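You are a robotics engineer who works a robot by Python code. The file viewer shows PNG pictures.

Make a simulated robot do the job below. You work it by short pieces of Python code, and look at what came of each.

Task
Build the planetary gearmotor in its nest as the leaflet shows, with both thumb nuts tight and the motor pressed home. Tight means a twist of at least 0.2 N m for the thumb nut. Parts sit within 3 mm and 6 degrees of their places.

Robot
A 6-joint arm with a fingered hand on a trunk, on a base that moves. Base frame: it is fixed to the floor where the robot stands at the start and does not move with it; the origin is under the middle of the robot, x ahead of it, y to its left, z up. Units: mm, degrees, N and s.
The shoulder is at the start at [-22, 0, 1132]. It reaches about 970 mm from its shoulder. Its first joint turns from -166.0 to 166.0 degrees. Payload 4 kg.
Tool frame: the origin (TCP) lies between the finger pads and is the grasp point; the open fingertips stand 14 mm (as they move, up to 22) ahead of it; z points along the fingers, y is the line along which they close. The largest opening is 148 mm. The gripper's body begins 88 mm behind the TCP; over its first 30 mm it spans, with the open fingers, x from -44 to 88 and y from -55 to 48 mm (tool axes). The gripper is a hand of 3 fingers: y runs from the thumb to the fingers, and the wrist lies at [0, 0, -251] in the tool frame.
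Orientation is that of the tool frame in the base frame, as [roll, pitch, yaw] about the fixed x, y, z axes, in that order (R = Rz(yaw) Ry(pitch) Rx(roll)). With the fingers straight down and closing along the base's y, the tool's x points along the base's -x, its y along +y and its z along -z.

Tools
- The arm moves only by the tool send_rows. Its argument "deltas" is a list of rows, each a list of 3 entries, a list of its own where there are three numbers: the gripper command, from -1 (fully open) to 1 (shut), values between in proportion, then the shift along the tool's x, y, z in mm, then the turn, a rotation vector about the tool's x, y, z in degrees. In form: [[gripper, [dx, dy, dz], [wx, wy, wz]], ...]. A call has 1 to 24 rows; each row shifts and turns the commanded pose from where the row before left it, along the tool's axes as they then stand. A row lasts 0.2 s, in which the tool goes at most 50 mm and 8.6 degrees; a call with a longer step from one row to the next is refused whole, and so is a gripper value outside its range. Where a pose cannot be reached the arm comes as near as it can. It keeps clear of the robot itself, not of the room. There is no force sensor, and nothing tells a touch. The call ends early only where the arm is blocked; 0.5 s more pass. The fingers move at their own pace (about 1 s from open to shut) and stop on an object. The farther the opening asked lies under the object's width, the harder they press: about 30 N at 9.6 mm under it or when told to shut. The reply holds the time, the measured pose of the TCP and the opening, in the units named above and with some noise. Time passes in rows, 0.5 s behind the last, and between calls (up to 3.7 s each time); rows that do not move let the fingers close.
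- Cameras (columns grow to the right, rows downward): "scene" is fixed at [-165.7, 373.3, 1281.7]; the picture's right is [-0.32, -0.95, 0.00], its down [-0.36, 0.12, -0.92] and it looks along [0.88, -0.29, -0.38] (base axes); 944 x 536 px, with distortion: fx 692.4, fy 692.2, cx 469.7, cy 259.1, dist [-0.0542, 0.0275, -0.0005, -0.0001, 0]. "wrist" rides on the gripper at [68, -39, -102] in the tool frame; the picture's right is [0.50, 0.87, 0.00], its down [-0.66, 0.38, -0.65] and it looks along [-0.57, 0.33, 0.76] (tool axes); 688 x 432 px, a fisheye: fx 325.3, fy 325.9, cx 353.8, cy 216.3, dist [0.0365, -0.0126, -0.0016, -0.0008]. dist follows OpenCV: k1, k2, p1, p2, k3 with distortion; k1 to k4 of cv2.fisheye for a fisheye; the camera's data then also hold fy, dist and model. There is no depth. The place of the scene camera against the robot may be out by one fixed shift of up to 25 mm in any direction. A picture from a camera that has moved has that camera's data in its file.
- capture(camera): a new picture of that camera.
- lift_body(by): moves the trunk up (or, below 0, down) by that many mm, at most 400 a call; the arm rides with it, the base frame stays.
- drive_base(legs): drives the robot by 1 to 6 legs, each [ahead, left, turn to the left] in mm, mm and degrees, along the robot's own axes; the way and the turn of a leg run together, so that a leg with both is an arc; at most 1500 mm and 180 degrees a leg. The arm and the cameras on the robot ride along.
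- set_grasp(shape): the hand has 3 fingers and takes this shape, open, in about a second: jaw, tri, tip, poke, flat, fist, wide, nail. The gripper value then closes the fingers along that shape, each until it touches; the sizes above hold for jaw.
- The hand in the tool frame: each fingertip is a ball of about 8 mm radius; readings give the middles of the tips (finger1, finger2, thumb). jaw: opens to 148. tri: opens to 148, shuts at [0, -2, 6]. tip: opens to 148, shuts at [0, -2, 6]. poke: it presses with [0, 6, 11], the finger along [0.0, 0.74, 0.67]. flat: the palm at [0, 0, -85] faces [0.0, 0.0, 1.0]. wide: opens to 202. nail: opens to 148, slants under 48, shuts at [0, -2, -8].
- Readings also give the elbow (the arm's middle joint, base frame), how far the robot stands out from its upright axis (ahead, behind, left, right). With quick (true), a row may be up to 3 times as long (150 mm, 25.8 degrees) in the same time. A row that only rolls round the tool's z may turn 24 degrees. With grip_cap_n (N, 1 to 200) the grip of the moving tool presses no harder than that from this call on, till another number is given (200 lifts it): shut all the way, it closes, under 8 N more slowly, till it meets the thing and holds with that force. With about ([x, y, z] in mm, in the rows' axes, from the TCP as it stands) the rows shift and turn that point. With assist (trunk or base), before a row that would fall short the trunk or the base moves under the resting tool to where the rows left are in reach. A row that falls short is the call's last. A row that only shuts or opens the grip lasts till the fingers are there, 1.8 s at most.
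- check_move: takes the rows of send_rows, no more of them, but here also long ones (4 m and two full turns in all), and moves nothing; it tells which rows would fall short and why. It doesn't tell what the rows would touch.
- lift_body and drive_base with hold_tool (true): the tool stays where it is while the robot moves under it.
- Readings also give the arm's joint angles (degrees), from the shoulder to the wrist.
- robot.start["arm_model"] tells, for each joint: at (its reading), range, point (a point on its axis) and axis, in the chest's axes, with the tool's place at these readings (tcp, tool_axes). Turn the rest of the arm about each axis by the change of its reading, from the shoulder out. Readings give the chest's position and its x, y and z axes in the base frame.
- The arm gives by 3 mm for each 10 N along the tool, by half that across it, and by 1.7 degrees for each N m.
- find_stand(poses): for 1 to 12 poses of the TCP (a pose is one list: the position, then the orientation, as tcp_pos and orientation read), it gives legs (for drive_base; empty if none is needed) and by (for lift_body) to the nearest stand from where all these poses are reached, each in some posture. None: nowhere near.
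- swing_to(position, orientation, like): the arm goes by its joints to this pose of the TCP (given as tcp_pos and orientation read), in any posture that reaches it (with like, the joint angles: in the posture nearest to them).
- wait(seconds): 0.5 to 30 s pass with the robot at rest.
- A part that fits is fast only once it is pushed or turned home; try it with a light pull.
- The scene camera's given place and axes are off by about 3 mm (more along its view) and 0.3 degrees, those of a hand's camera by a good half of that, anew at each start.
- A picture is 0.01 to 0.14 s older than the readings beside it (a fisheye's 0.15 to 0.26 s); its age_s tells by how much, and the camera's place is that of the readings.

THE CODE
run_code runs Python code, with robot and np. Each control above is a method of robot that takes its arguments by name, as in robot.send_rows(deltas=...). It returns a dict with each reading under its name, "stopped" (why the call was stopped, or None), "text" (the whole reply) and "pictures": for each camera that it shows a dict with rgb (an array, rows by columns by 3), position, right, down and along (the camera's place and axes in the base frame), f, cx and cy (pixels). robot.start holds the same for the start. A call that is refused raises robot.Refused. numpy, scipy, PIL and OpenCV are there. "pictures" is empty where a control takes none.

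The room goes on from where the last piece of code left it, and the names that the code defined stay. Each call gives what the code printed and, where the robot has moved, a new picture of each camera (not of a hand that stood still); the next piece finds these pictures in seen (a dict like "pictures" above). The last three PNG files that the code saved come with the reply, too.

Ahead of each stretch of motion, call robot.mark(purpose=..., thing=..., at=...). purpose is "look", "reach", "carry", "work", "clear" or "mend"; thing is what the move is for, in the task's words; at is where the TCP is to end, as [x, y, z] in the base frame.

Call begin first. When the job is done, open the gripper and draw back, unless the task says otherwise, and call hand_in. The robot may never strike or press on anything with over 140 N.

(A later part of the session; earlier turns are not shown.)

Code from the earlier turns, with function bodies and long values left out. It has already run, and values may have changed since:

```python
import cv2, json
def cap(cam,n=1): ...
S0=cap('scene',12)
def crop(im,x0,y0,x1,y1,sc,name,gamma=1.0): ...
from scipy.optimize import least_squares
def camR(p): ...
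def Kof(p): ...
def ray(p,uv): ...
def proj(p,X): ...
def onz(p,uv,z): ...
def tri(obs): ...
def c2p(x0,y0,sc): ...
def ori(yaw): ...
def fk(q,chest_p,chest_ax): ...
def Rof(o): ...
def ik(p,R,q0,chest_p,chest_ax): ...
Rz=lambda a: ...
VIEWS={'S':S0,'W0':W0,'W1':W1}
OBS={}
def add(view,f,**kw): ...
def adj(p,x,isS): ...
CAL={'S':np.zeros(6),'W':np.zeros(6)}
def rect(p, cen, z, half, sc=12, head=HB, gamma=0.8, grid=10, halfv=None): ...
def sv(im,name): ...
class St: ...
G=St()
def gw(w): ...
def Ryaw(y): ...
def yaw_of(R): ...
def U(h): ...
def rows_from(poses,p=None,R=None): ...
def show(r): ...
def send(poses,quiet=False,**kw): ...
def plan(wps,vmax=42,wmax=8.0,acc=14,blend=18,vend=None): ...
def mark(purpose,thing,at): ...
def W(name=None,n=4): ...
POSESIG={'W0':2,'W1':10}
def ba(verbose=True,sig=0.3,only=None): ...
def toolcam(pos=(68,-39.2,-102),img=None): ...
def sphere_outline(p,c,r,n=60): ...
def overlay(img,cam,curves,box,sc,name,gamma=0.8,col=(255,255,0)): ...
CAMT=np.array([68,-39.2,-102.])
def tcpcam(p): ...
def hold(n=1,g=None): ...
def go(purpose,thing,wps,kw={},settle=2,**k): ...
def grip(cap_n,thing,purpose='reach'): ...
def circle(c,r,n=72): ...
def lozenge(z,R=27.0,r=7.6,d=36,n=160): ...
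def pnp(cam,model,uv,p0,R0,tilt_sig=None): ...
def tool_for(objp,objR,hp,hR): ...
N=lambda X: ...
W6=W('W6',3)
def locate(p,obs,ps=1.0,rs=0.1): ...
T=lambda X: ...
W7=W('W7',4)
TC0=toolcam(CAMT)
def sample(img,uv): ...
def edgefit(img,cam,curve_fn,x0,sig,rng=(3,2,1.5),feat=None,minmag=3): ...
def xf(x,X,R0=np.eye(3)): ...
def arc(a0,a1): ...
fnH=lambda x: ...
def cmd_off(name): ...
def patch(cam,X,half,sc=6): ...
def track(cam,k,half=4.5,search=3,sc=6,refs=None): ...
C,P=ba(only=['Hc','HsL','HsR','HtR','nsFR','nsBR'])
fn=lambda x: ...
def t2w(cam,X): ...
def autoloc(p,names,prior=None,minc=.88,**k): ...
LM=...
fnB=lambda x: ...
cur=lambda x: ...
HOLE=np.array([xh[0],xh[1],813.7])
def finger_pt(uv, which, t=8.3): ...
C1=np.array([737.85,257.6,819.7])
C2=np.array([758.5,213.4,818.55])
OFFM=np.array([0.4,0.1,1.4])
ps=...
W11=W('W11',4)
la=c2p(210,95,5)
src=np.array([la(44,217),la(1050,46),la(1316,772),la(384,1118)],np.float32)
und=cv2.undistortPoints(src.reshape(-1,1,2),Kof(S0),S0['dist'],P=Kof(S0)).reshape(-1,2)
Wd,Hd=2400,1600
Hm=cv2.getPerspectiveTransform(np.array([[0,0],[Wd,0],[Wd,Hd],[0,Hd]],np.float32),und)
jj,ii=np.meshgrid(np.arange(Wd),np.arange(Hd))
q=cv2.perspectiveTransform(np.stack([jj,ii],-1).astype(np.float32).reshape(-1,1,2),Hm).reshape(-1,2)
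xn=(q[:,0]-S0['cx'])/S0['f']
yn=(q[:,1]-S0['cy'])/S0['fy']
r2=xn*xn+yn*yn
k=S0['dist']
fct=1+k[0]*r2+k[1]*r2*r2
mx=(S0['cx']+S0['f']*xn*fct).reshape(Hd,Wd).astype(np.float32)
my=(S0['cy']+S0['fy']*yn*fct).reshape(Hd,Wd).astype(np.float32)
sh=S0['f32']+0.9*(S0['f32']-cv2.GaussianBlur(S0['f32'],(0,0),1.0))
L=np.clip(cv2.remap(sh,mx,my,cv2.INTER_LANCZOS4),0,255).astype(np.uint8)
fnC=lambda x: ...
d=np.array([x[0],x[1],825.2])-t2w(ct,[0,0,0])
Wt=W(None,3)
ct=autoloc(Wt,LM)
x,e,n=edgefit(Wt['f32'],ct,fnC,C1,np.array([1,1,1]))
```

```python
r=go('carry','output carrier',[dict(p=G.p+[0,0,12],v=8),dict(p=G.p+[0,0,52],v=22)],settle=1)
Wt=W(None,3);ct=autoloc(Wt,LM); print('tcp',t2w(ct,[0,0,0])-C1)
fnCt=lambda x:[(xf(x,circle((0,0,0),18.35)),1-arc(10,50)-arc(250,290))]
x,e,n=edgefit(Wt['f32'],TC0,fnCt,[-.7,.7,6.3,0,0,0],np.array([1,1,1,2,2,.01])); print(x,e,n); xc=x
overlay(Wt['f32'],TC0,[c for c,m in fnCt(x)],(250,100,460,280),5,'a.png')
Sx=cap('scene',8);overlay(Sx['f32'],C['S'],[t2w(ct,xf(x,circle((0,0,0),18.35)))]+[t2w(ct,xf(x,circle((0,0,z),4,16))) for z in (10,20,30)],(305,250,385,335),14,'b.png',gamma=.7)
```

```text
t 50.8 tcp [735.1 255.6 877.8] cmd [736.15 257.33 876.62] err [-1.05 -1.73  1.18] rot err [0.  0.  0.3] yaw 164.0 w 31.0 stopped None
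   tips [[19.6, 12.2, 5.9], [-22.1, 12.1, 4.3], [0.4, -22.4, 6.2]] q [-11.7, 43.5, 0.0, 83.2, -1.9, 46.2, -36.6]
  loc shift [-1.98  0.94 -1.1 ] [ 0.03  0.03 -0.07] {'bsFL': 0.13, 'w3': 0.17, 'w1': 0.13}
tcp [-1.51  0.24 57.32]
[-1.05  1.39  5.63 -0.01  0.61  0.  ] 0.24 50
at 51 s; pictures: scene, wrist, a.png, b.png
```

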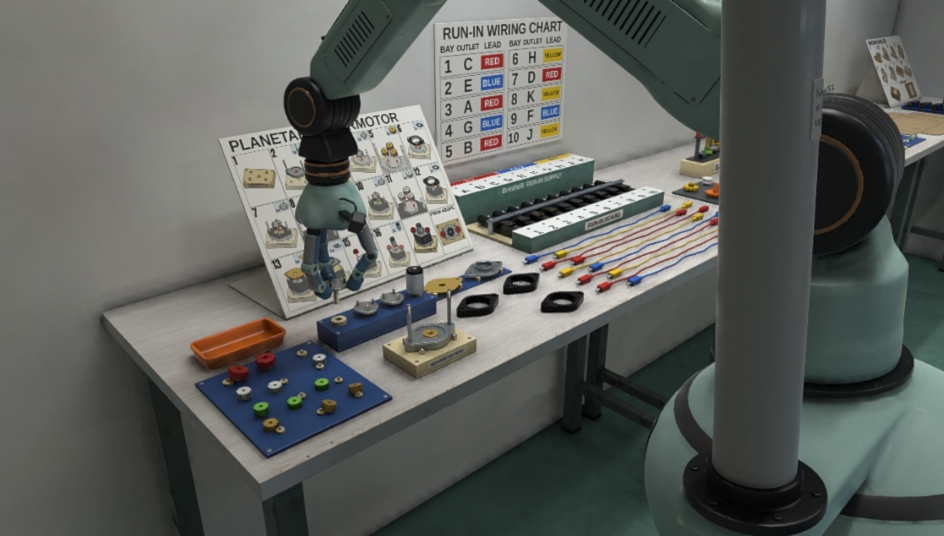

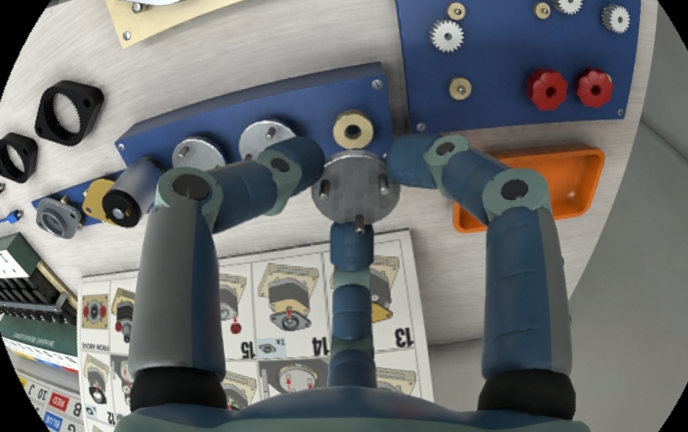

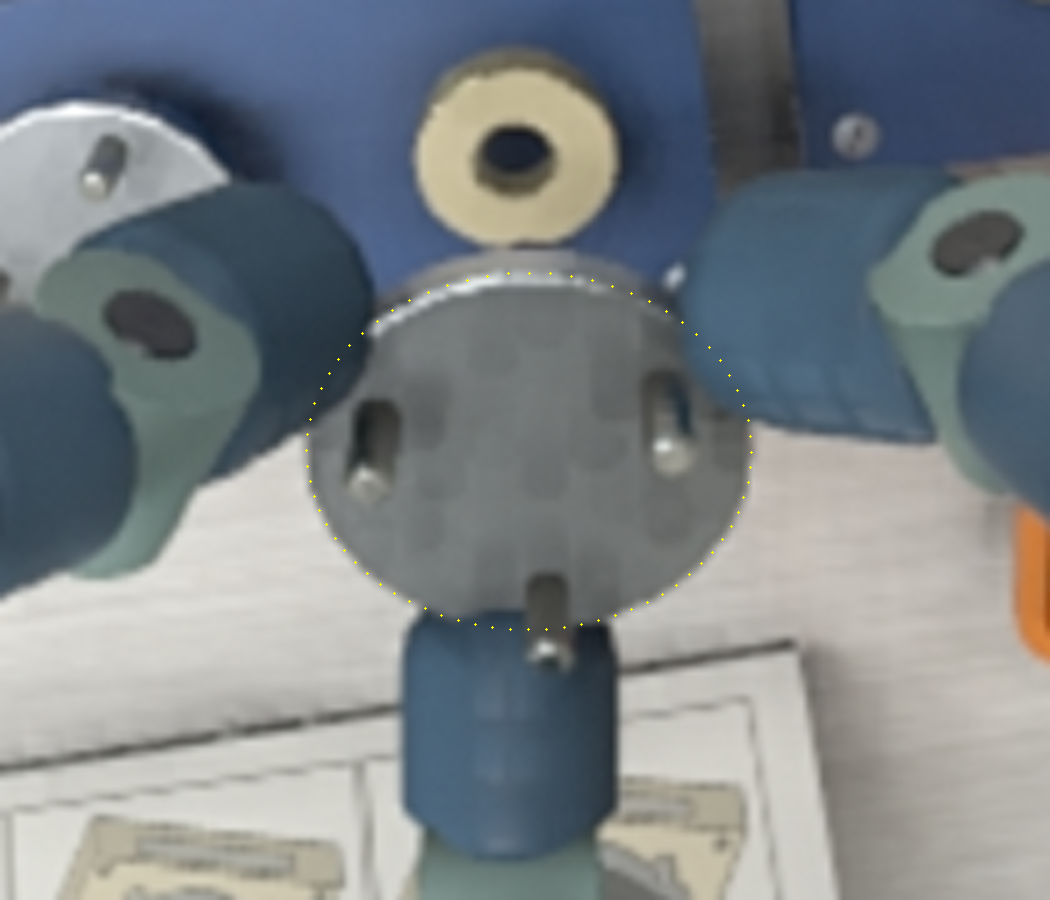

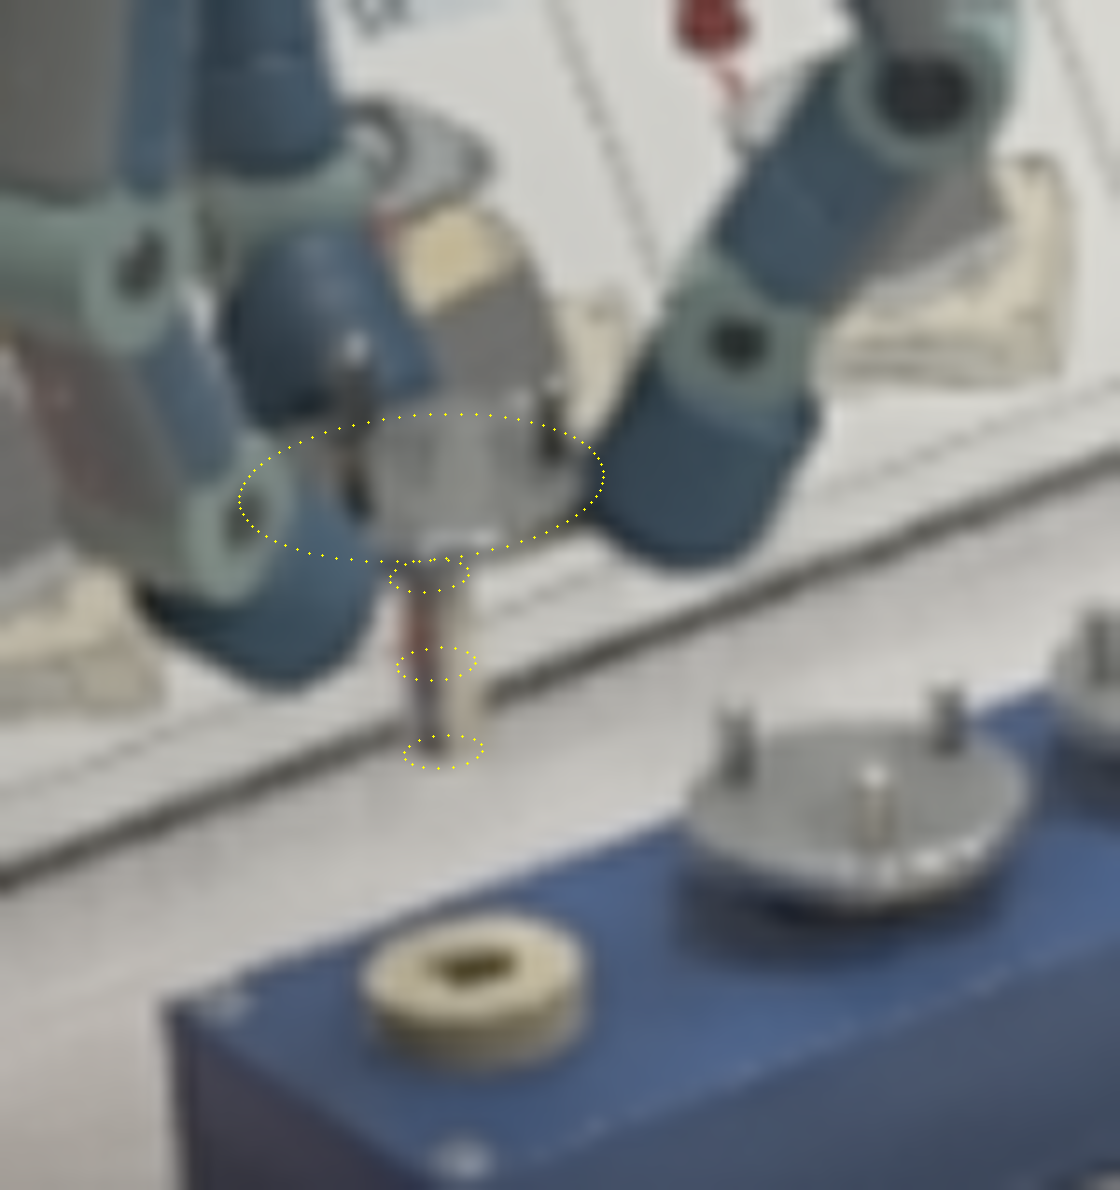

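```python
f=c2p(250,100,5)
def ont(uv,z):
    d=ray(TC0,uv)[0]; return TC0['position']+d*(z-TC0['position'][2])/d[2]
for uv in [(378,420),(666,390),(547,592)]:
    q=ont(f(*uv),xc[2])-xc[:3]; print(np.hypot(*q[:2]),(164-np.degrees(np.arctan2(q[1],q[0])))%360)
R=Ryaw(168.5)
tp=np.array([HOLE[0],HOLE[1],815.4+4+30])-R@xc[:3]-np.array([0,0,1.3]); print(tp)
r=go('carry','output carrier',[dict(p=[725,238,895],b=15),dict(p=[tp[0],tp[1],895],yaw=168.5,b=10),dict(p=tp,v=20)])
W12=W('W12',4);ct=autoloc(W12,LM); print('tcp',t2w(ct,[0,0,0])-HOLE)
x,e,n=edgefit(W12['f32'],TC0,fnCt,xc,np.array([1,1,1,2,2,.01])); print(x,e,n); xc=x
overlay(W12['f32'],ct,[circle(HOLE+[0,0,1.7],11),circle(HOLE+[0,0,1.7],4.3,30),t2w(ct,xf(x,circle((0,0,30),4,16))),circle(HOLE+[0,0,1.4],22.3)],(220,30,490,280),6,'a.png')
Sx=cap('scene',8);overlay(Sx['f32'],C['S'],[t2w(ct,xf(x,circle((0,0,0),18.35))),circle(HOLE+[0,0,1.7],4.3,30)]+[t2w(ct,xf(x,circle((0,0,z),4,16))) for z in (20,30)],(395,275,465,355),15,'b.png',gamma=.7)
```

```text
13.033803125652232 263.22067027900806
13.289625972301517 138.600461797374
13.887295047815188 20.85323251617436
[655.81 140.33 853.73]
t 52.9 tcp [656.6 138.9 854.3] cmd [655.81 140.33 853.73] err [ 0.79 -1.43  0.57] rot err [0.04 0.2  0.2 ] yaw 168.5 w 31.4 stopped None
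   tips [[21.1, 11.9, 5.8], [-21.5, 13.2, 5.1], [0.6, -21.4, 4.7]] q [-5.6, 32.5, 0.0, 113.4, -1.3, 27.0, -47.2]
  loc shift [-2.39  0.39 -0.47] [ 0.02  0.04 -0.06] {'gL': 0.19, 'mtop': 0.08, 'matFR': 0.06, 'g3': 0.27, 'g2': 0.35, 'w2': 0.01, 'g1': 0.27, 'w1': 0.53, 'b2': 0.24, 'b3': 0.21}
tcp [-0.78 -0.86 40.73]
[-1.35  2.13  5.63  1.97  1.97 -0.  ] 0.24 46
at 53 s; pictures: scene, wrist, a.png, b.png
```

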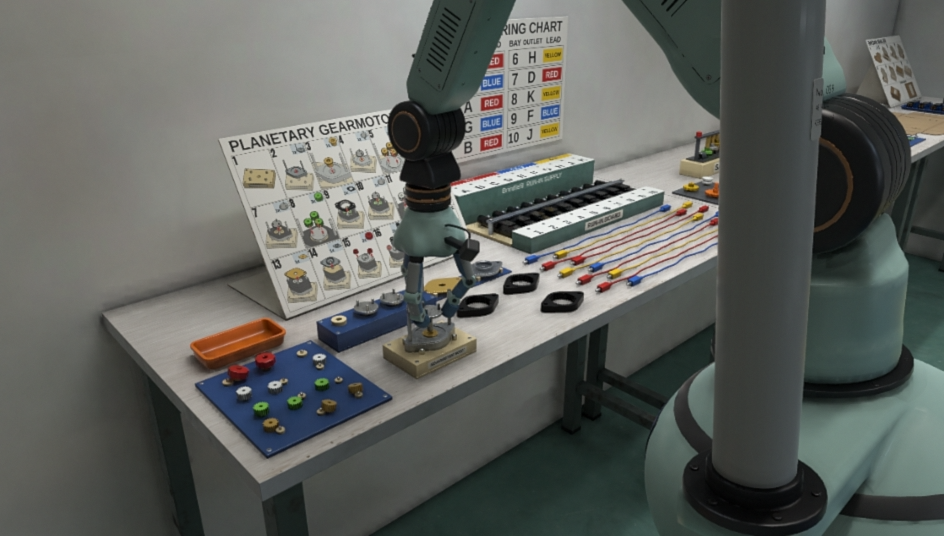

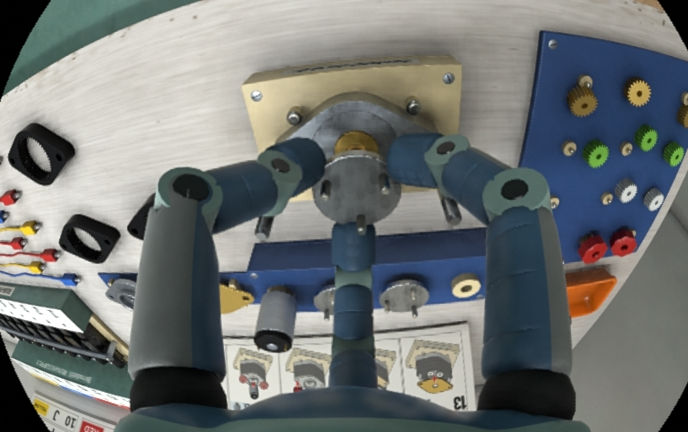

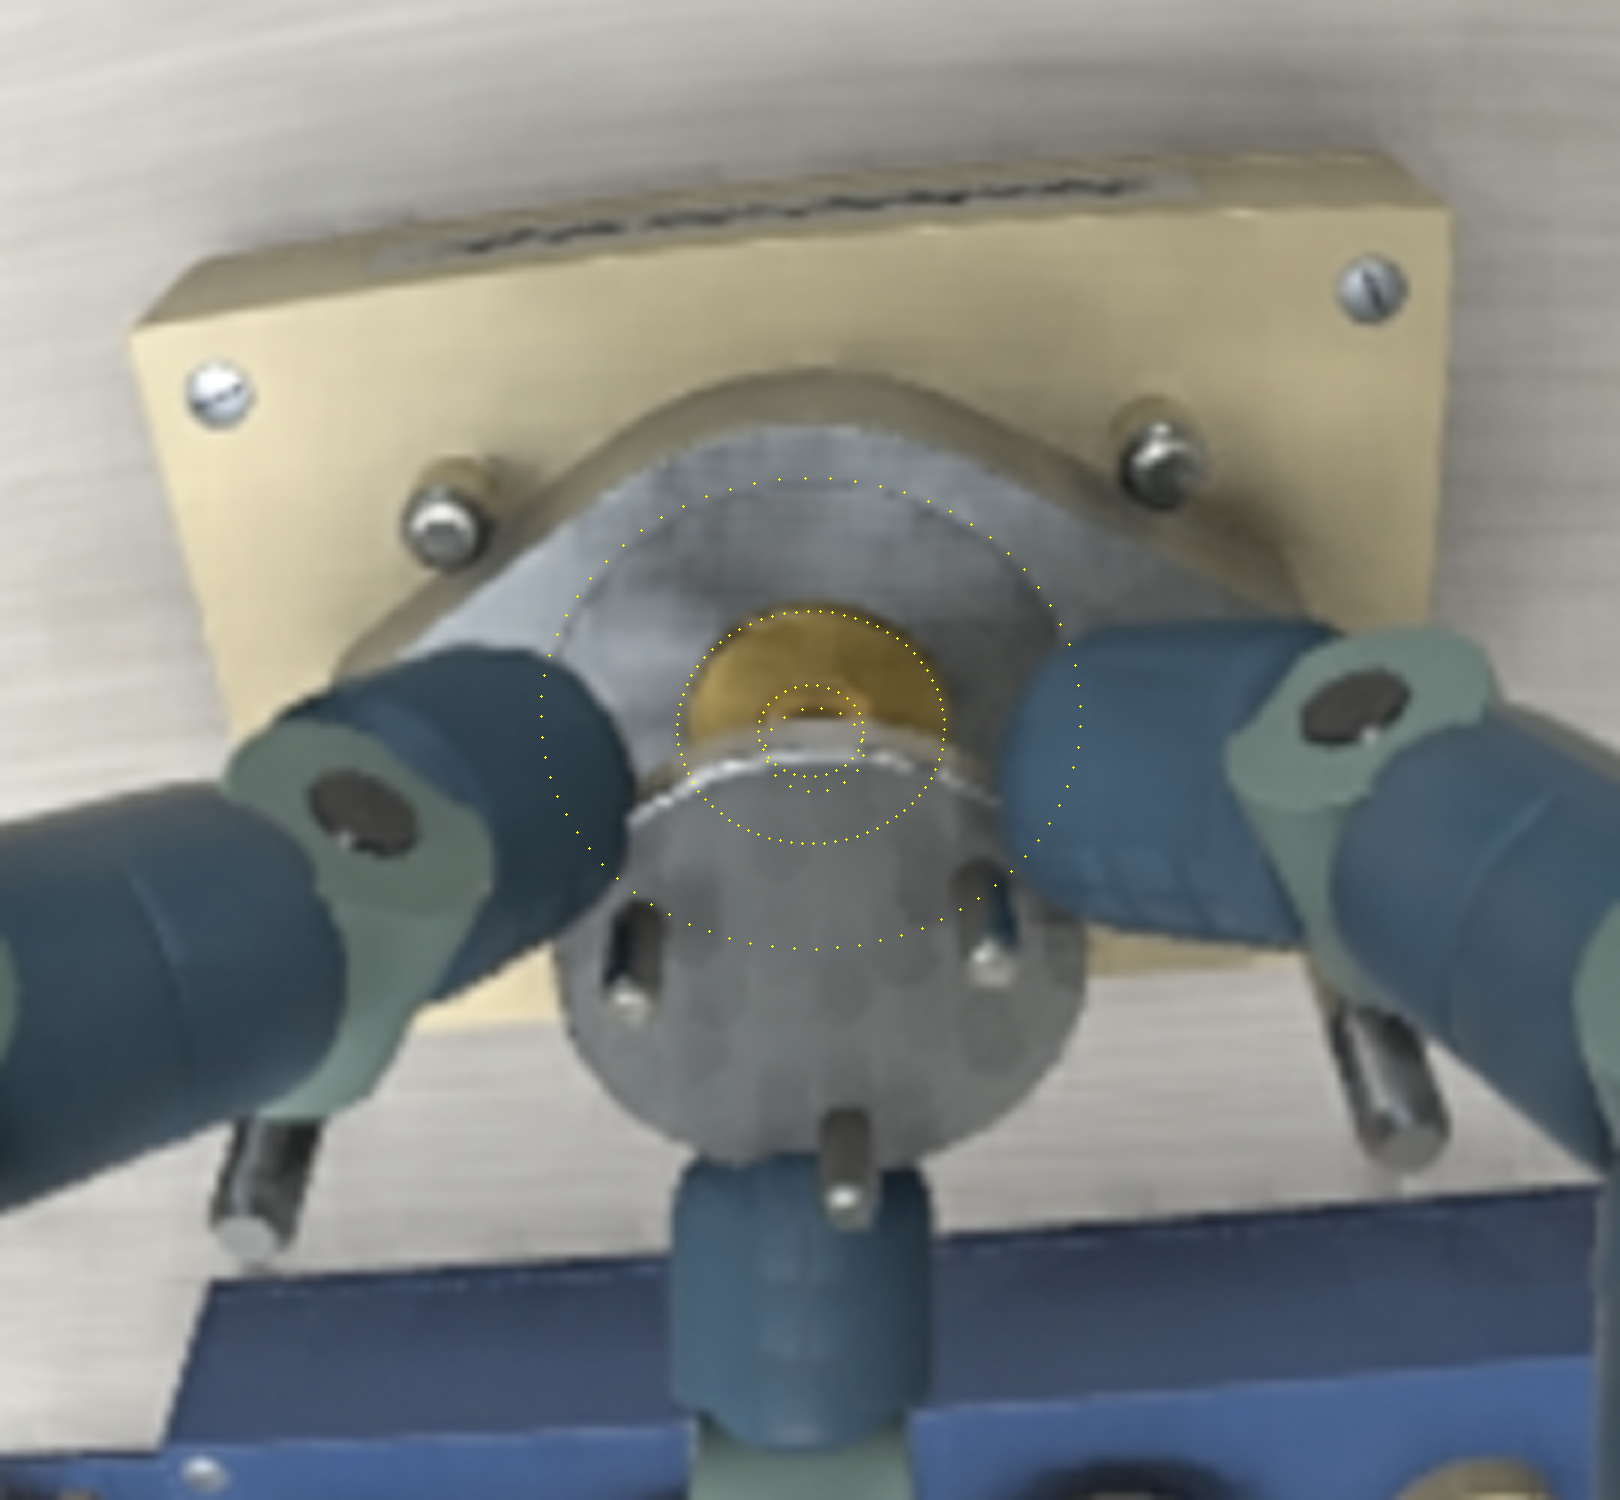

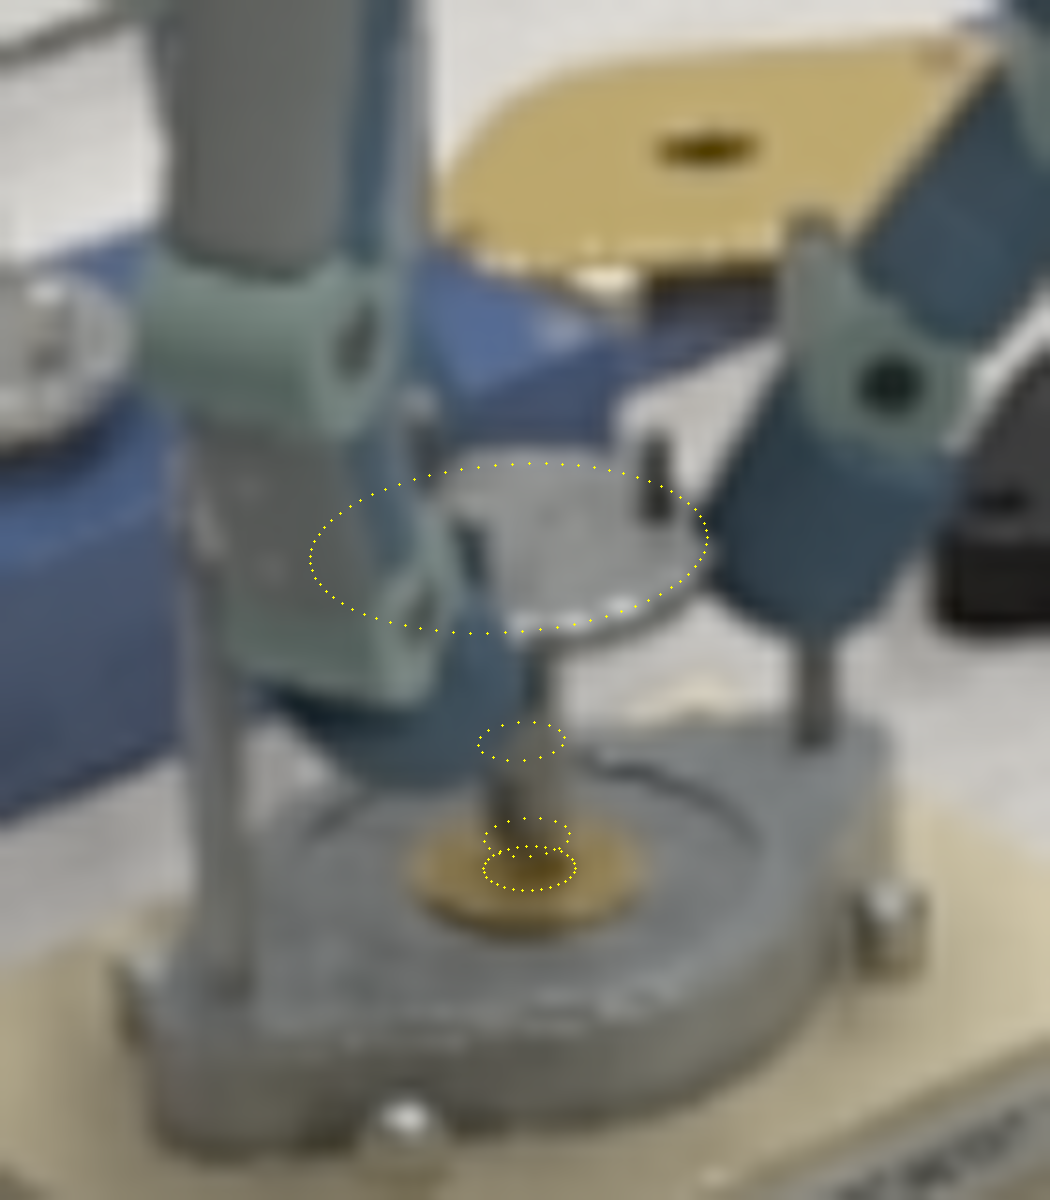

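```python
f=c2p(220,30,6); fs=c2p(395,275,15)
add('W12',f,nsFR=(219,394),nsFL=(1372,289),HtR=(248,1240),HtL=(1407,1147),bsFR=(204,1473))
for k in ['gL','mtop','matFR','g3','g2','w2','g1','w1','b2','b3']:
    t=track(ct,k); OBS[k]['W12']=tuple(t[0])
f11=c2p(200,60,5)
add('W11',f11,bsFL=(904,156),c1a=(884,400),c1b=(637,437),c1c=(791,601))
c11=autoloc(W11,LM)
for k in ['w3','w1','nsBR','bsFR']:
    t=track(c11,k,search=4); print(k,t)
    if t and t[1]>.8: OBS[k]['W11']=tuple(t[0])
OBS['c1a'].pop('W11');OBS['c1b'].pop('W11');OBS['c1c'].pop('W11')
OBS.pop('HsR'); OBS.pop('mtop'); LM.remove('mtop')
add('S',c2p(400,295,18),HtL=(158,171))
def ba(verbose=True,sig=0.3,only=None,ps=0.6):
    from scipy.sparse import lil_matrix
    names=[k for k,v in OBS.items() if len(v)>=2]; wv=[v for v in VIEWS if v[0]!='S' and any(v in OBS[k] for k in names)]
    def cams(x):
        C={'S':adj(VIEWS['S'],x[:6],1)}
        for j,v in enumerate(wv): C[v]=adj(adj(VIEWS[v],x[6:12],0),x[12+6*j:18+6*j],0)
        return C
    n0=12+6*len(wv)
    x0=np.r_[CAL['S'],CAL['W'],np.zeros(6*len(wv))]
    C=cams(x0)
    x0=np.r_[x0,np.concatenate([P[k] if k in P else tri([(C[v],uv) for v,uv in OBS[k].items()])[0] for k in names])]
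    byv={v:[(i,OBS[k][v]) for i,k in enumerate(names) if v in OBS[k]] for v in C}
    def f(x):
        C=cams(x);Q=x[n0:].reshape(-1,3);res=[]
        for v,l in byv.items():
            if l: res.append(((proj(C[v],Q[[i for i,_ in l]])-np.array([u for _,u in l]))/sig).ravel())
        res+= [x[:3]/14,x[3:6]/0.3,x[6:9]/2,x[9:12]/0.2]
        for j,v in enumerate(wv):
            s=POSESIG.get(v,1)
            res+=[x[12+6*j:15+6*j]/(ps*s),x[15+6*j:18+6*j]/(0.07*s)]
        return np.concatenate(res)
    s=least_squares(f,x0,loss='soft_l1',f_scale=2,x_scale='jac',max_nfev=30)
    x=s.x;C=cams(x);Q=dict(zip(names,x[n0:].reshape(-1,3)))
    CAL['S']=x[:6];CAL['W']=x[6:12]
    if verbose:
        print('S',x[:6],'W',x[6:12],'cost',s.cost); 
        for j,v in enumerate(wv):
            o=C[v]['position']-VIEWS[v]['cmd'][1]@CAMT-VIEWS[v]['cmd'][0] if 'cmd' in VIEWS[v] else ''
            print(v,camR(VIEWS[v])@x[12+6*j:15+6*j],x[15+6*j:18+6*j],'tcp-cmd',o)
        for k in names:
            if only is None or k in only: print(k,Q[k],{v:round(float(np.linalg.norm(proj(C[v],Q[k])[0]-uv)),1) for v,uv in OBS[k].items()})
    return C,Q
C,P=ba(only=['nsFR','nsFL','nsBR','nsBL','Hc','HtR','HtL','HsL','w3','b2','bsFL'])
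ct=C['W12']
print('pin top',tri([(ct,f(627,1003)),(C['S'],fs(657,437))]))
xh,e,n=edgefit(W6['f32'],C['W6'],fnH,[*P['Hc'][:2],P['Hc'][2]+1.4,22,P['Hc'][2],8.1],np.array([2,2,1,1,.1,1])); print('bore',xh,e,n)
print('disc',t2w(ct,xc[:3]),'shaft end',t2w(ct,xf(xc,[0,0,30])))
```

```text
loc shift [ 0.08 -0.38 -1.3 ] [-0.01 -0.04 -0.12] {'bsFL': 0.2, 'w3': 0.24, 'w1': 0.19}
w3 (array([458.14,  38.28]), 0.9793429374694824, 'W7', array([ 0.13, -0.02]))
w1 (array([639.52,  22.51]), 0.9679868221282959, 'W7', array([-0.08,  0.15]))
nsBR (array([105.2 ,  39.42]), 0.5776916146278381, 'W10', array([ 0.69, -1.21]))
bsFR (array([107.27, 158.09]), 0.8653063178062439, 'W10', array([-0.03,  1.88]))
S [17.09 -0.12 -2.17 -0.12 -0.06  0.02] W [ 0.38  0.35  0.29 -0.13  0.04 -0.11] cost 90.44269136036195
W0 [ 0.56  0.56 -1.07] [-0.02  0.03  0.02] tcp-cmd 
W1 [-3.97  0.61  1.08] [-0.12 -0.34  0.01] tcp-cmd 
W2 [ 0.37 -0.44  0.22] [ 0.03 -0.08  0.04] tcp-cmd [1.28 0.18 1.52]
W3 [ 0.55  0.1  -0.63] [ 0.   -0.01 -0.  ] tcp-cmd [ 0.46 -0.25  1.87]
W5 [-1.24 -0.51  0.65] [0.02 0.01 0.05] tcp-cmd [ 1.03 -1.29  1.58]
W6 [-0.28  0.96 -0.5 ] [-0.1  -0.02 -0.02] tcp-cmd [ 0.75 -0.66  1.53]
W7 [ 0.51 -0.01 -0.2 ] [-0.02  0.03  0.01] tcp-cmd [ 0.92 -0.83  1.31]
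W10 [ 0.08 -0.24  1.38] [ 0.04  0.05 -0.03] tcp-cmd [ 0.63 -1.22  1.63]
W11 [ 0.63 -0.42 -0.36] [-0.04 -0.11 -0.02] tcp-cmd [ 1.41 -1.01  1.45]
W12 [-1.03  0.4  -0.16] [ 0.04  0.11 -0.05] tcp-cmd [ 1.72 -1.26  1.02]
nsFL [610.23 172.62 801.89] {'S': 0.1, 'W0': 0.3, 'W1': 0.2, 'W2': 0.2, 'W3': 0.1, 'W5': 0.2, 'W6': 0.0, 'W12': 0.3}
nsFR [649.54  85.27 801.79] {'S': 0.1, 'W0': 0.4, 'W1': 0.2, 'W2': 0.1, 'W3': 0.1, 'W5': 0.1, 'W6': 0.0, 'W10': 0.1, 'W12': 0.2}
nsBL [666.78 198.32 801.78] {'S': 0.2, 'W0': 0.4, 'W1': 0.1, 'W2': 0.0, 'W3': 0.1}
nsBR [705.92 110.63 802.  ] {'S': 0.2, 'W0': 0.2, 'W1': 0.2, 'W5': 0.1, 'W10': 0.1}
bsFL [710.13 262.69 809.64] {'S': 0.5, 'W1': 0.2, 'W5': 0.0, 'W6': 0.2, 'W7': 0.1, 'W10': 0.1, 'W11': 0.1}
w3 [675.48 294.88 794.78] {'S': 0.1, 'W0': 0.2, 'W1': 0.1, 'W2': 0.2, 'W7': 0.1, 'W11': 0.1}
b2 [558.74 296.84 796.67] {'W2': 0.1, 'S': 0.3, 'W5': 0.2, 'W6': 0.2, 'W12': 0.2}
Hc [657.82 140.81 813.8 ] {'W6': 0.0, 'S': 0.1}
HsL [642.81 173.24 816.48] {'W6': 0.5, 'S': 0.2, 'W10': 0.6}
HtR [673.03 108.36 871.61] {'W6': 0.2, 'W10': 0.3, 'W12': 0.2}
HtL [643.04 173.18 871.5 ] {'S': 0.2, 'W12': 0.0}
pin top (array([657.49, 127.81, 858.53]), [0.19, 0.19])
bore [657.91 140.92 815.24  22.3  813.81   8.18] 0.39 111
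disc [659.06 141.6  849.14] shaft end [657.83 140.84 819.18]
at 53 s; pictures: none, as the robot has not moved
```

```python
HOLE=np.array([657.9,140.9,813.8]); OFFM=np.array([1.0,-0.8,1.5])
r=go('carry','output carrier',[dict(p=G.p+[-.4,-.4,-2],v=3),dict(p=G.p+[-.4,-.4,-10],v=3)],settle=2)
Wt=W(None,3)
x,e,n=edgefit(Wt['f32'],TC0,fnCt,xc,np.array([1,1,1,2,2,.01])); print(x,e,n)
Sx=cap('scene',6);a=overlay(Wt['f32'],TC0,[c for c,m in fnCt(xc)],(270,110,440,260),6,None);b=overlay(Sx['f32'],C['S'],[],(400,295,460,355),15,None,gamma=.7);sv(np.hstack([a,b]),'a.png')
```

```text
t 54.2 tcp [655.  138.7 845.2] cmd [655.41 139.93 843.73] err [-0.41 -1.23  1.47] rot err [0.04 0.2  0.2 ] yaw 168.5 w 31.5 stopped None
   tips [[19.8, 12.7, 5.4], [-21.8, 12.4, 5.0], [0.6, -21.4, 4.7]] q [-5.6, 33.7, 0.0, 113.5, -1.3, 25.8, -47.2]
[-1.32  2.05  5.31  2.26  2.09 -0.  ] 0.32 47
at 54 s; pictures: scene, wrist, a.png
```

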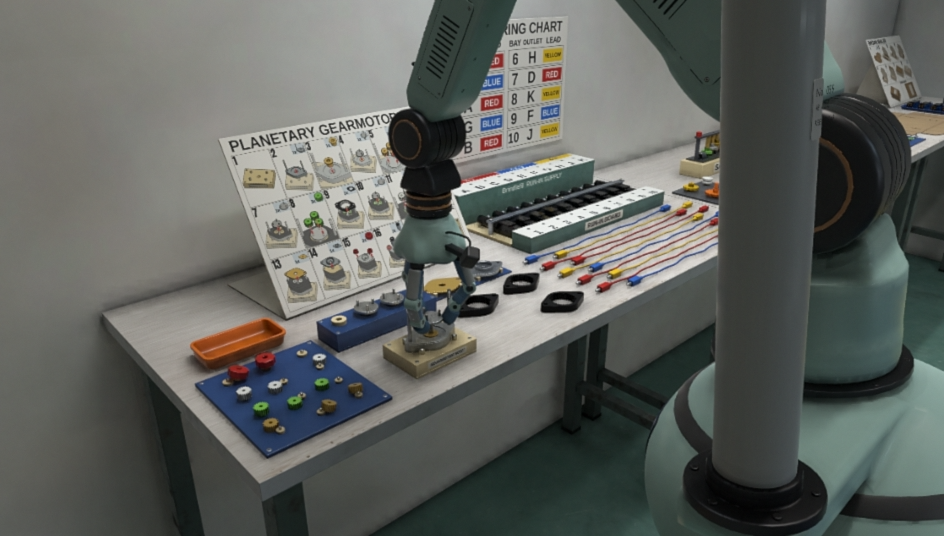

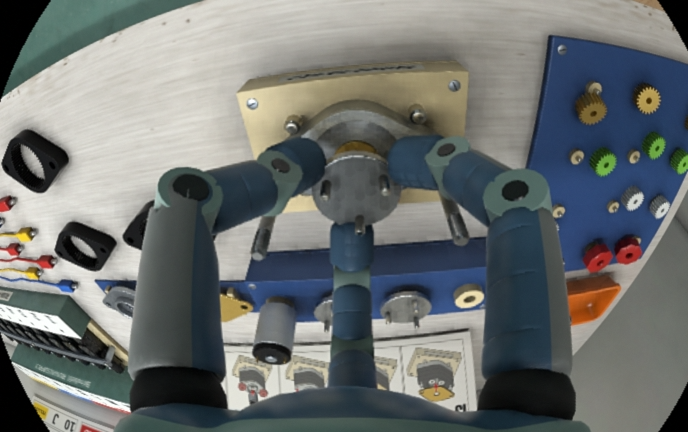

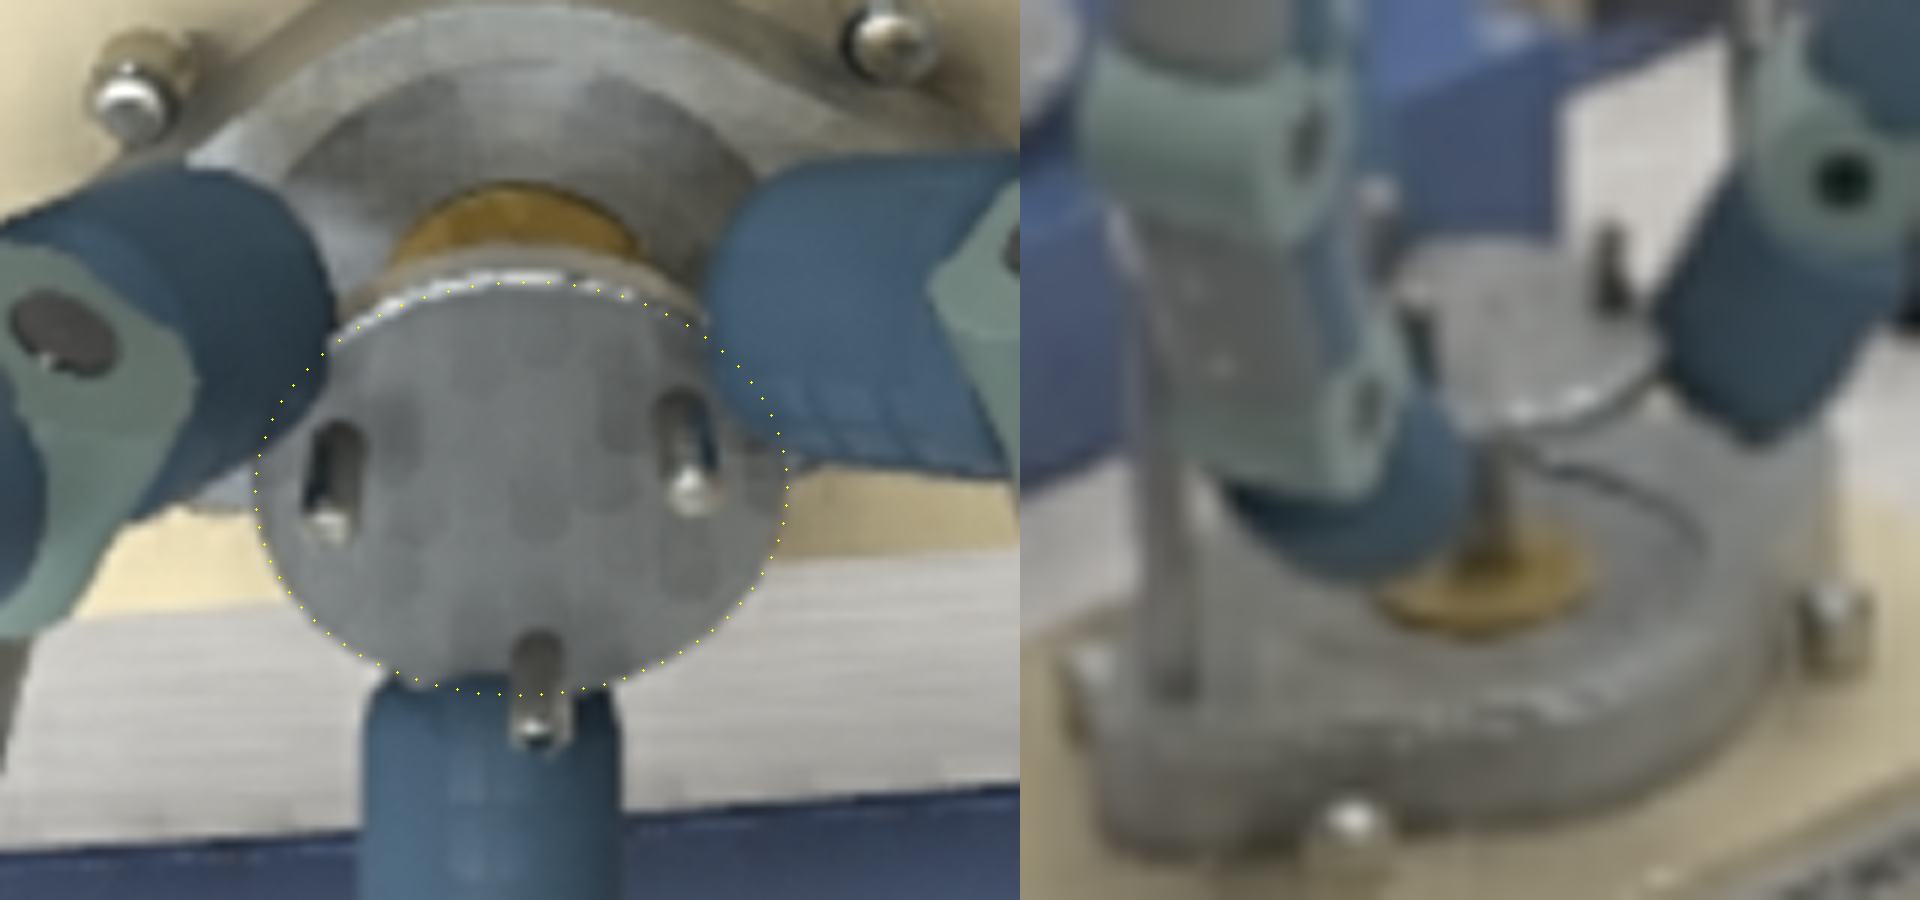

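```python
def release(thing,w,n=1):
    mark('clear',thing,G.p); return send(hold(1,gw(w))*n,grip_cap_n=200)
r=go('carry','output carrier',[dict(p=G.p+[0,0,-13],v=6)],settle=0)
r=release('output carrier',52)
W13=W('W13',4)
crop(W13['f32'],220,60,490,300,6,'a.png',.9)
Sx=cap('scene',6);crop(Sx['f32'],395,285,465,355,15,'b.png',.7)
```

```text
t 55.3 tcp [655.3 139.3 830.1] cmd [655.41 139.93 830.73] err [-0.11 -0.63 -0.63] rot err [0.04 0.2  0.2 ] yaw 168.5 w 31.4 stopped None
   tips [[21.0, 12.5, 5.9], [-20.7, 11.9, 5.1], [-0.1, -20.9, 6.0]] q [-5.6, 35.5, 0.0, 113.2, -1.4, 24.3, -47.1]
t 56.4 tcp [655.4 139.4 830.5] cmd [655.41 139.93 830.73] err [-0.01 -0.53 -0.23] rot err [0.04 0.2  0.2 ] yaw 168.5 w 51.9 stopped None
   tips [[30.3, 16.9, 6.3], [-30.2, 16.8, 5.9], [-0.6, -34.3, 6.6]] q [-5.6, 35.5, 0.0, 113.2, -1.4, 24.3, -47.1]
at 56 s; pictures: scene, wrist, a.png, b.png
```

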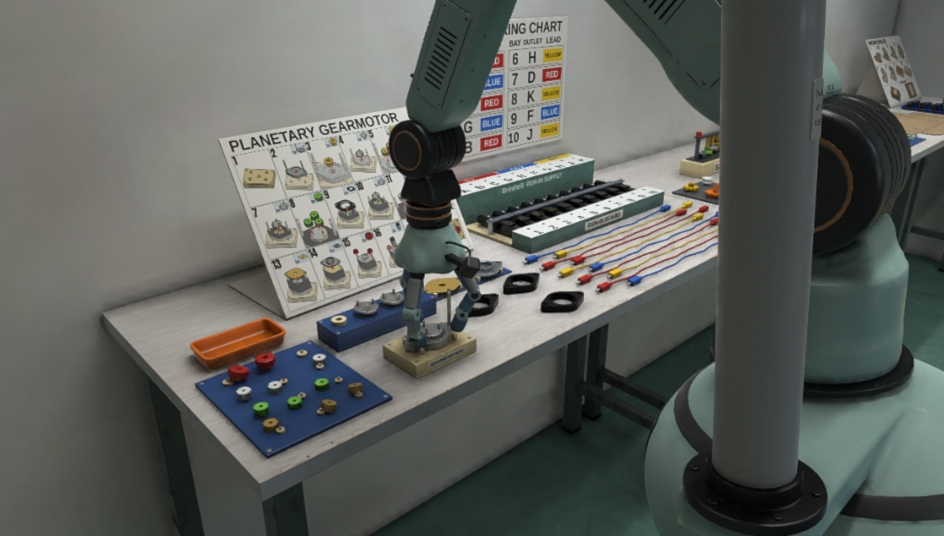

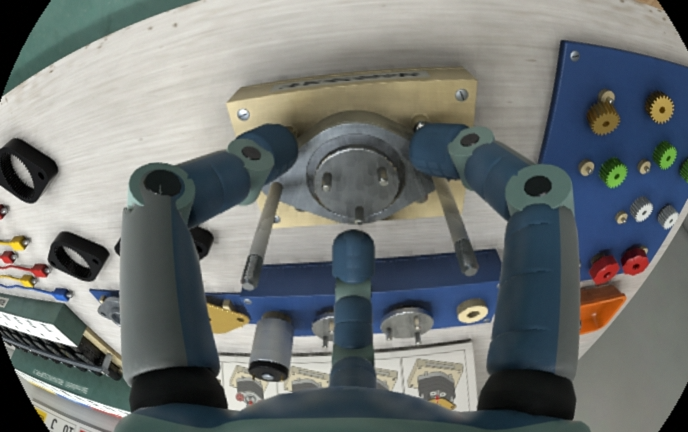

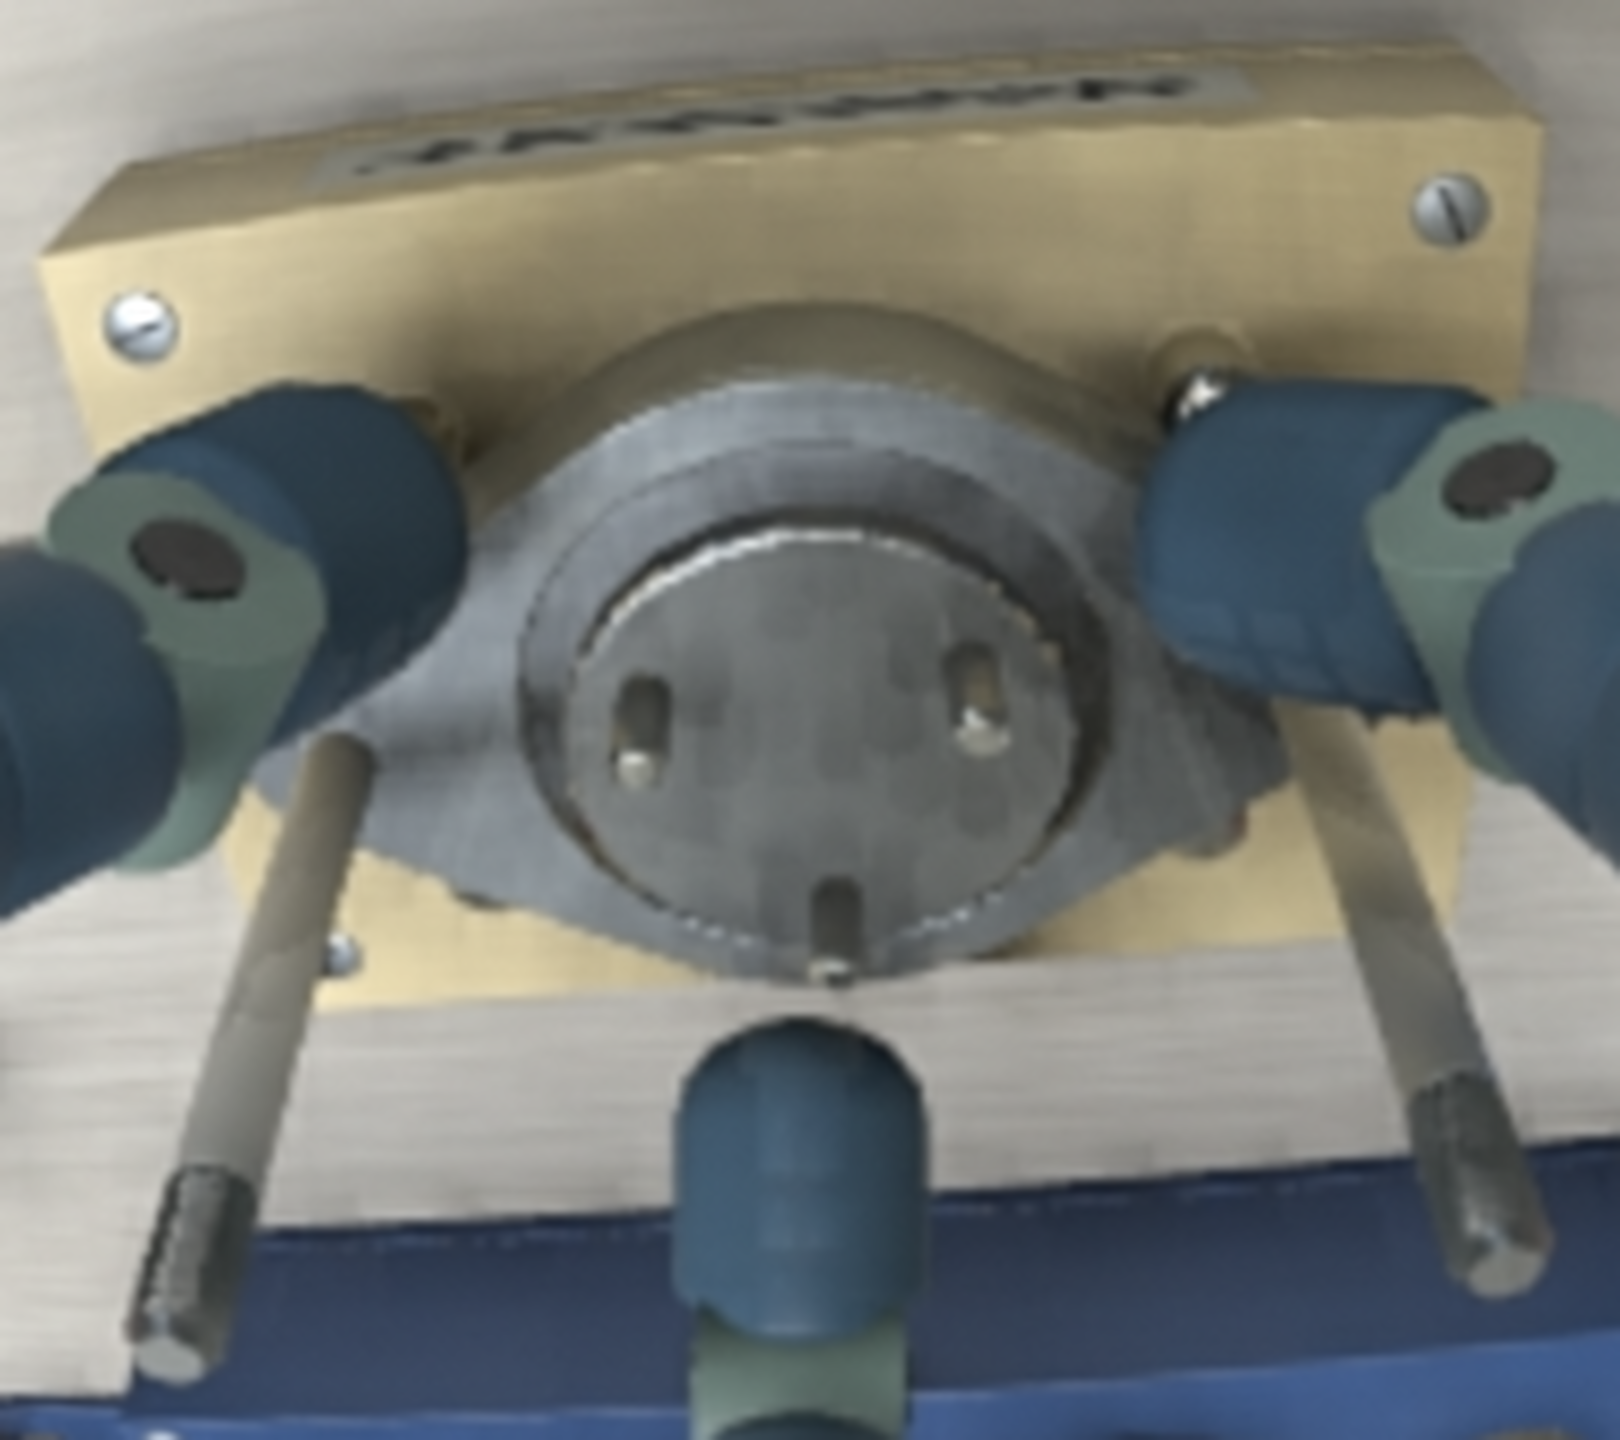

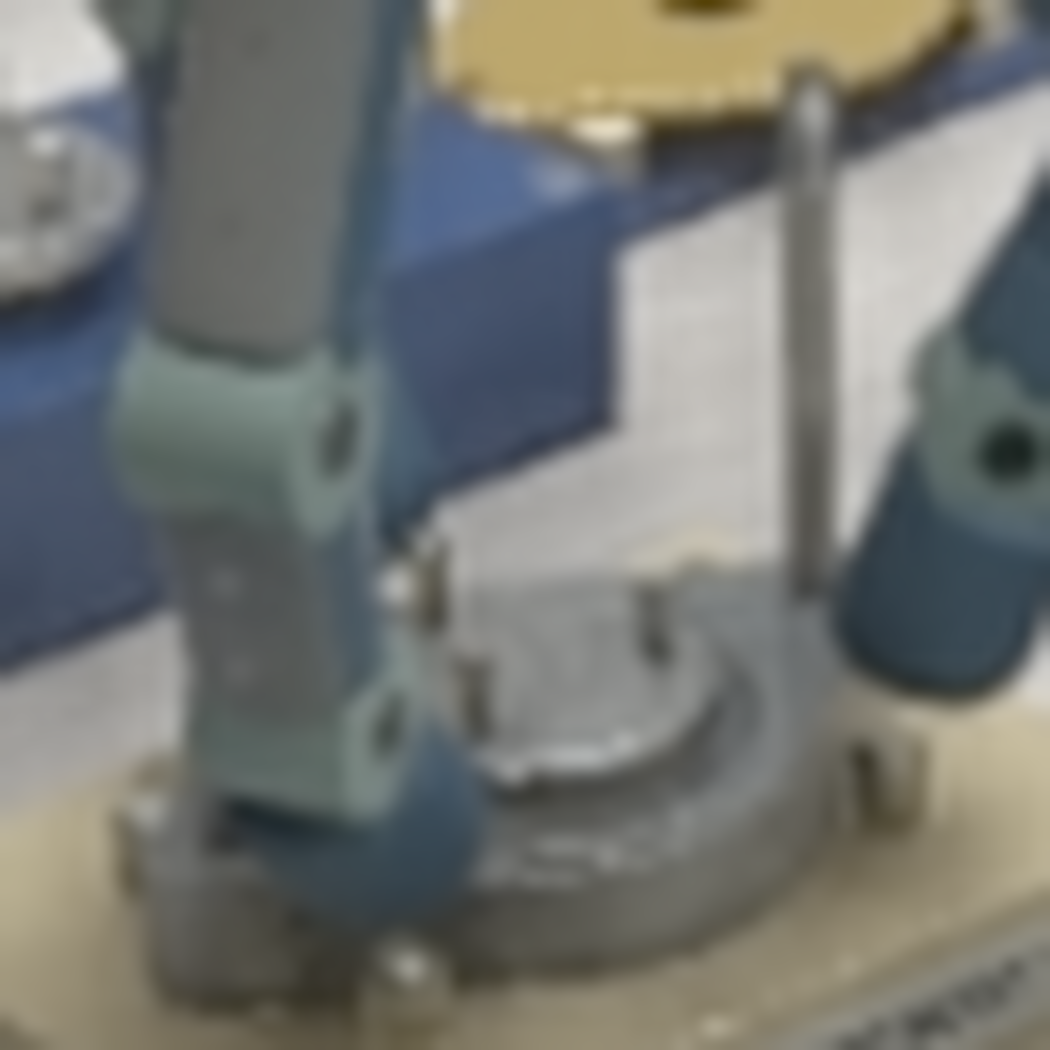

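```python
f=c2p(220,60,6); fs=c2p(395,285,15)
add('W13',f,nsFR=(141,326),nsFL=(1451,209),HtR=(171,1358),HtL=(1498,1268))
def prior(p):
    q=adj(p,CAL['W'],0); q['position']=p['cmd'][0]+OFFM+p['cmd'][1]@CAMT; return q
def autoloc(p,names=None,minc=.85,extra=(),quiet=False,**k):
    names=LM if names is None else names
    q0=prior(p); q=q0
    for it in range(2):
        obs=list(extra);used=['x%d'%i for i in range(len(obs))]
        for n in names:
            t=track(q,n,**k)
            if t and t[1]>minc: obs.append((P[n],t[0]));used.append(n)
        if not obs: print('no landmarks'); return q
        X=np.array([o[0] for o in obs]);uv=np.array([o[1] for o in obs])
        s=least_squares(lambda x:np.r_[((proj(adj(q0,x,0),X)-uv)/.2).ravel(),x[:3]/.5,x[3:]/.1],np.zeros(6),loss='soft_l1',f_scale=2)
        q=adj(q0,s.x,0)
    q['obs']=dict(zip(used,uv))
    if not quiet: print('  loc shift',q['position']-q0['position'],s.x[3:],dict(zip(used,np.linalg.norm(proj(q,X)-uv,axis=1).round(2).tolist())))
    return q
ct=autoloc(W13,extra=[(P[k],OBS[k]['W13']) for k in ('HtR','HtL')])
for k,uv in ct['obs'].items():
    if k[0]!='x' and 'W13' not in OBS[k]: OBS[k]['W13']=tuple(uv)
fnC=lambda x:[(circle(x[:3],x[3]),arc(240,170))]
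x,e,n=edgefit(W13['f32'],ct,fnC,[HOLE[0],HOLE[1],820.5,18.35],np.array([.2,.2,2,.3])); print('disc',x,e,n)
print('pin base R',tri([(ct,f(643,700)),(C['S'],fs(657,648))]),'pin base L',tri([(ct,f(971,666)),(C['S'],fs(476,728))]))
for nm,b,t in [('R',(643,700),(637,768)),('L',(971,666),(982,731)),('B',(837,896),(833,971))]:
    q=onz(ct,f(*b),x[2]); d=q-HOLE; 
    z=least_squares(lambda z:proj(ct,[q[0],q[1],z[0]])[0]-f(*t),[829]).x[0]
    print(nm,q,round(np.hypot(*d[:2]),2),round(np.degrees(np.arctan2(d[1],d[0]))%360,1),'top',round(z,1))
crop(W13['f32'],560,60,688,300,7,'a.png',.8)
crop(W12['f32'],540,50,688,280,7,'b.png',.8)
```

```text
loc shift [ 0.49 -0.2  -0.47] [-0.06  0.13 -0.06] {'x0': 0.47, 'x1': 0.24, 'nsFR': 0.09, 'nsFL': 0.39, 'bsFR': 0.55, 'gL': 0.28, 'matFR': 0.09, 'g3': 0.17, 'g2': 0.22, 'w2': 0.01, 'w1': 0.38, 'b2': 0.13, 'b3': 0.15}
disc [657.88 141.06 820.8   18.03] 0.45 53
pin base R (array([657.83, 128.18, 820.62]), [0.1, 0.1]) pin base L (array([647.54, 148.57, 821.01]), [0.0, 0.0])
R [657.64 128.07 820.8 ] 12.83 268.9 top 828.9
L [647.67 148.64 820.8 ] 12.83 142.9 top 828.7
B [669.97 146.74 820.8 ] 13.41 25.8 top 829.2
at 56 s; pictures: a.png, b.png
```

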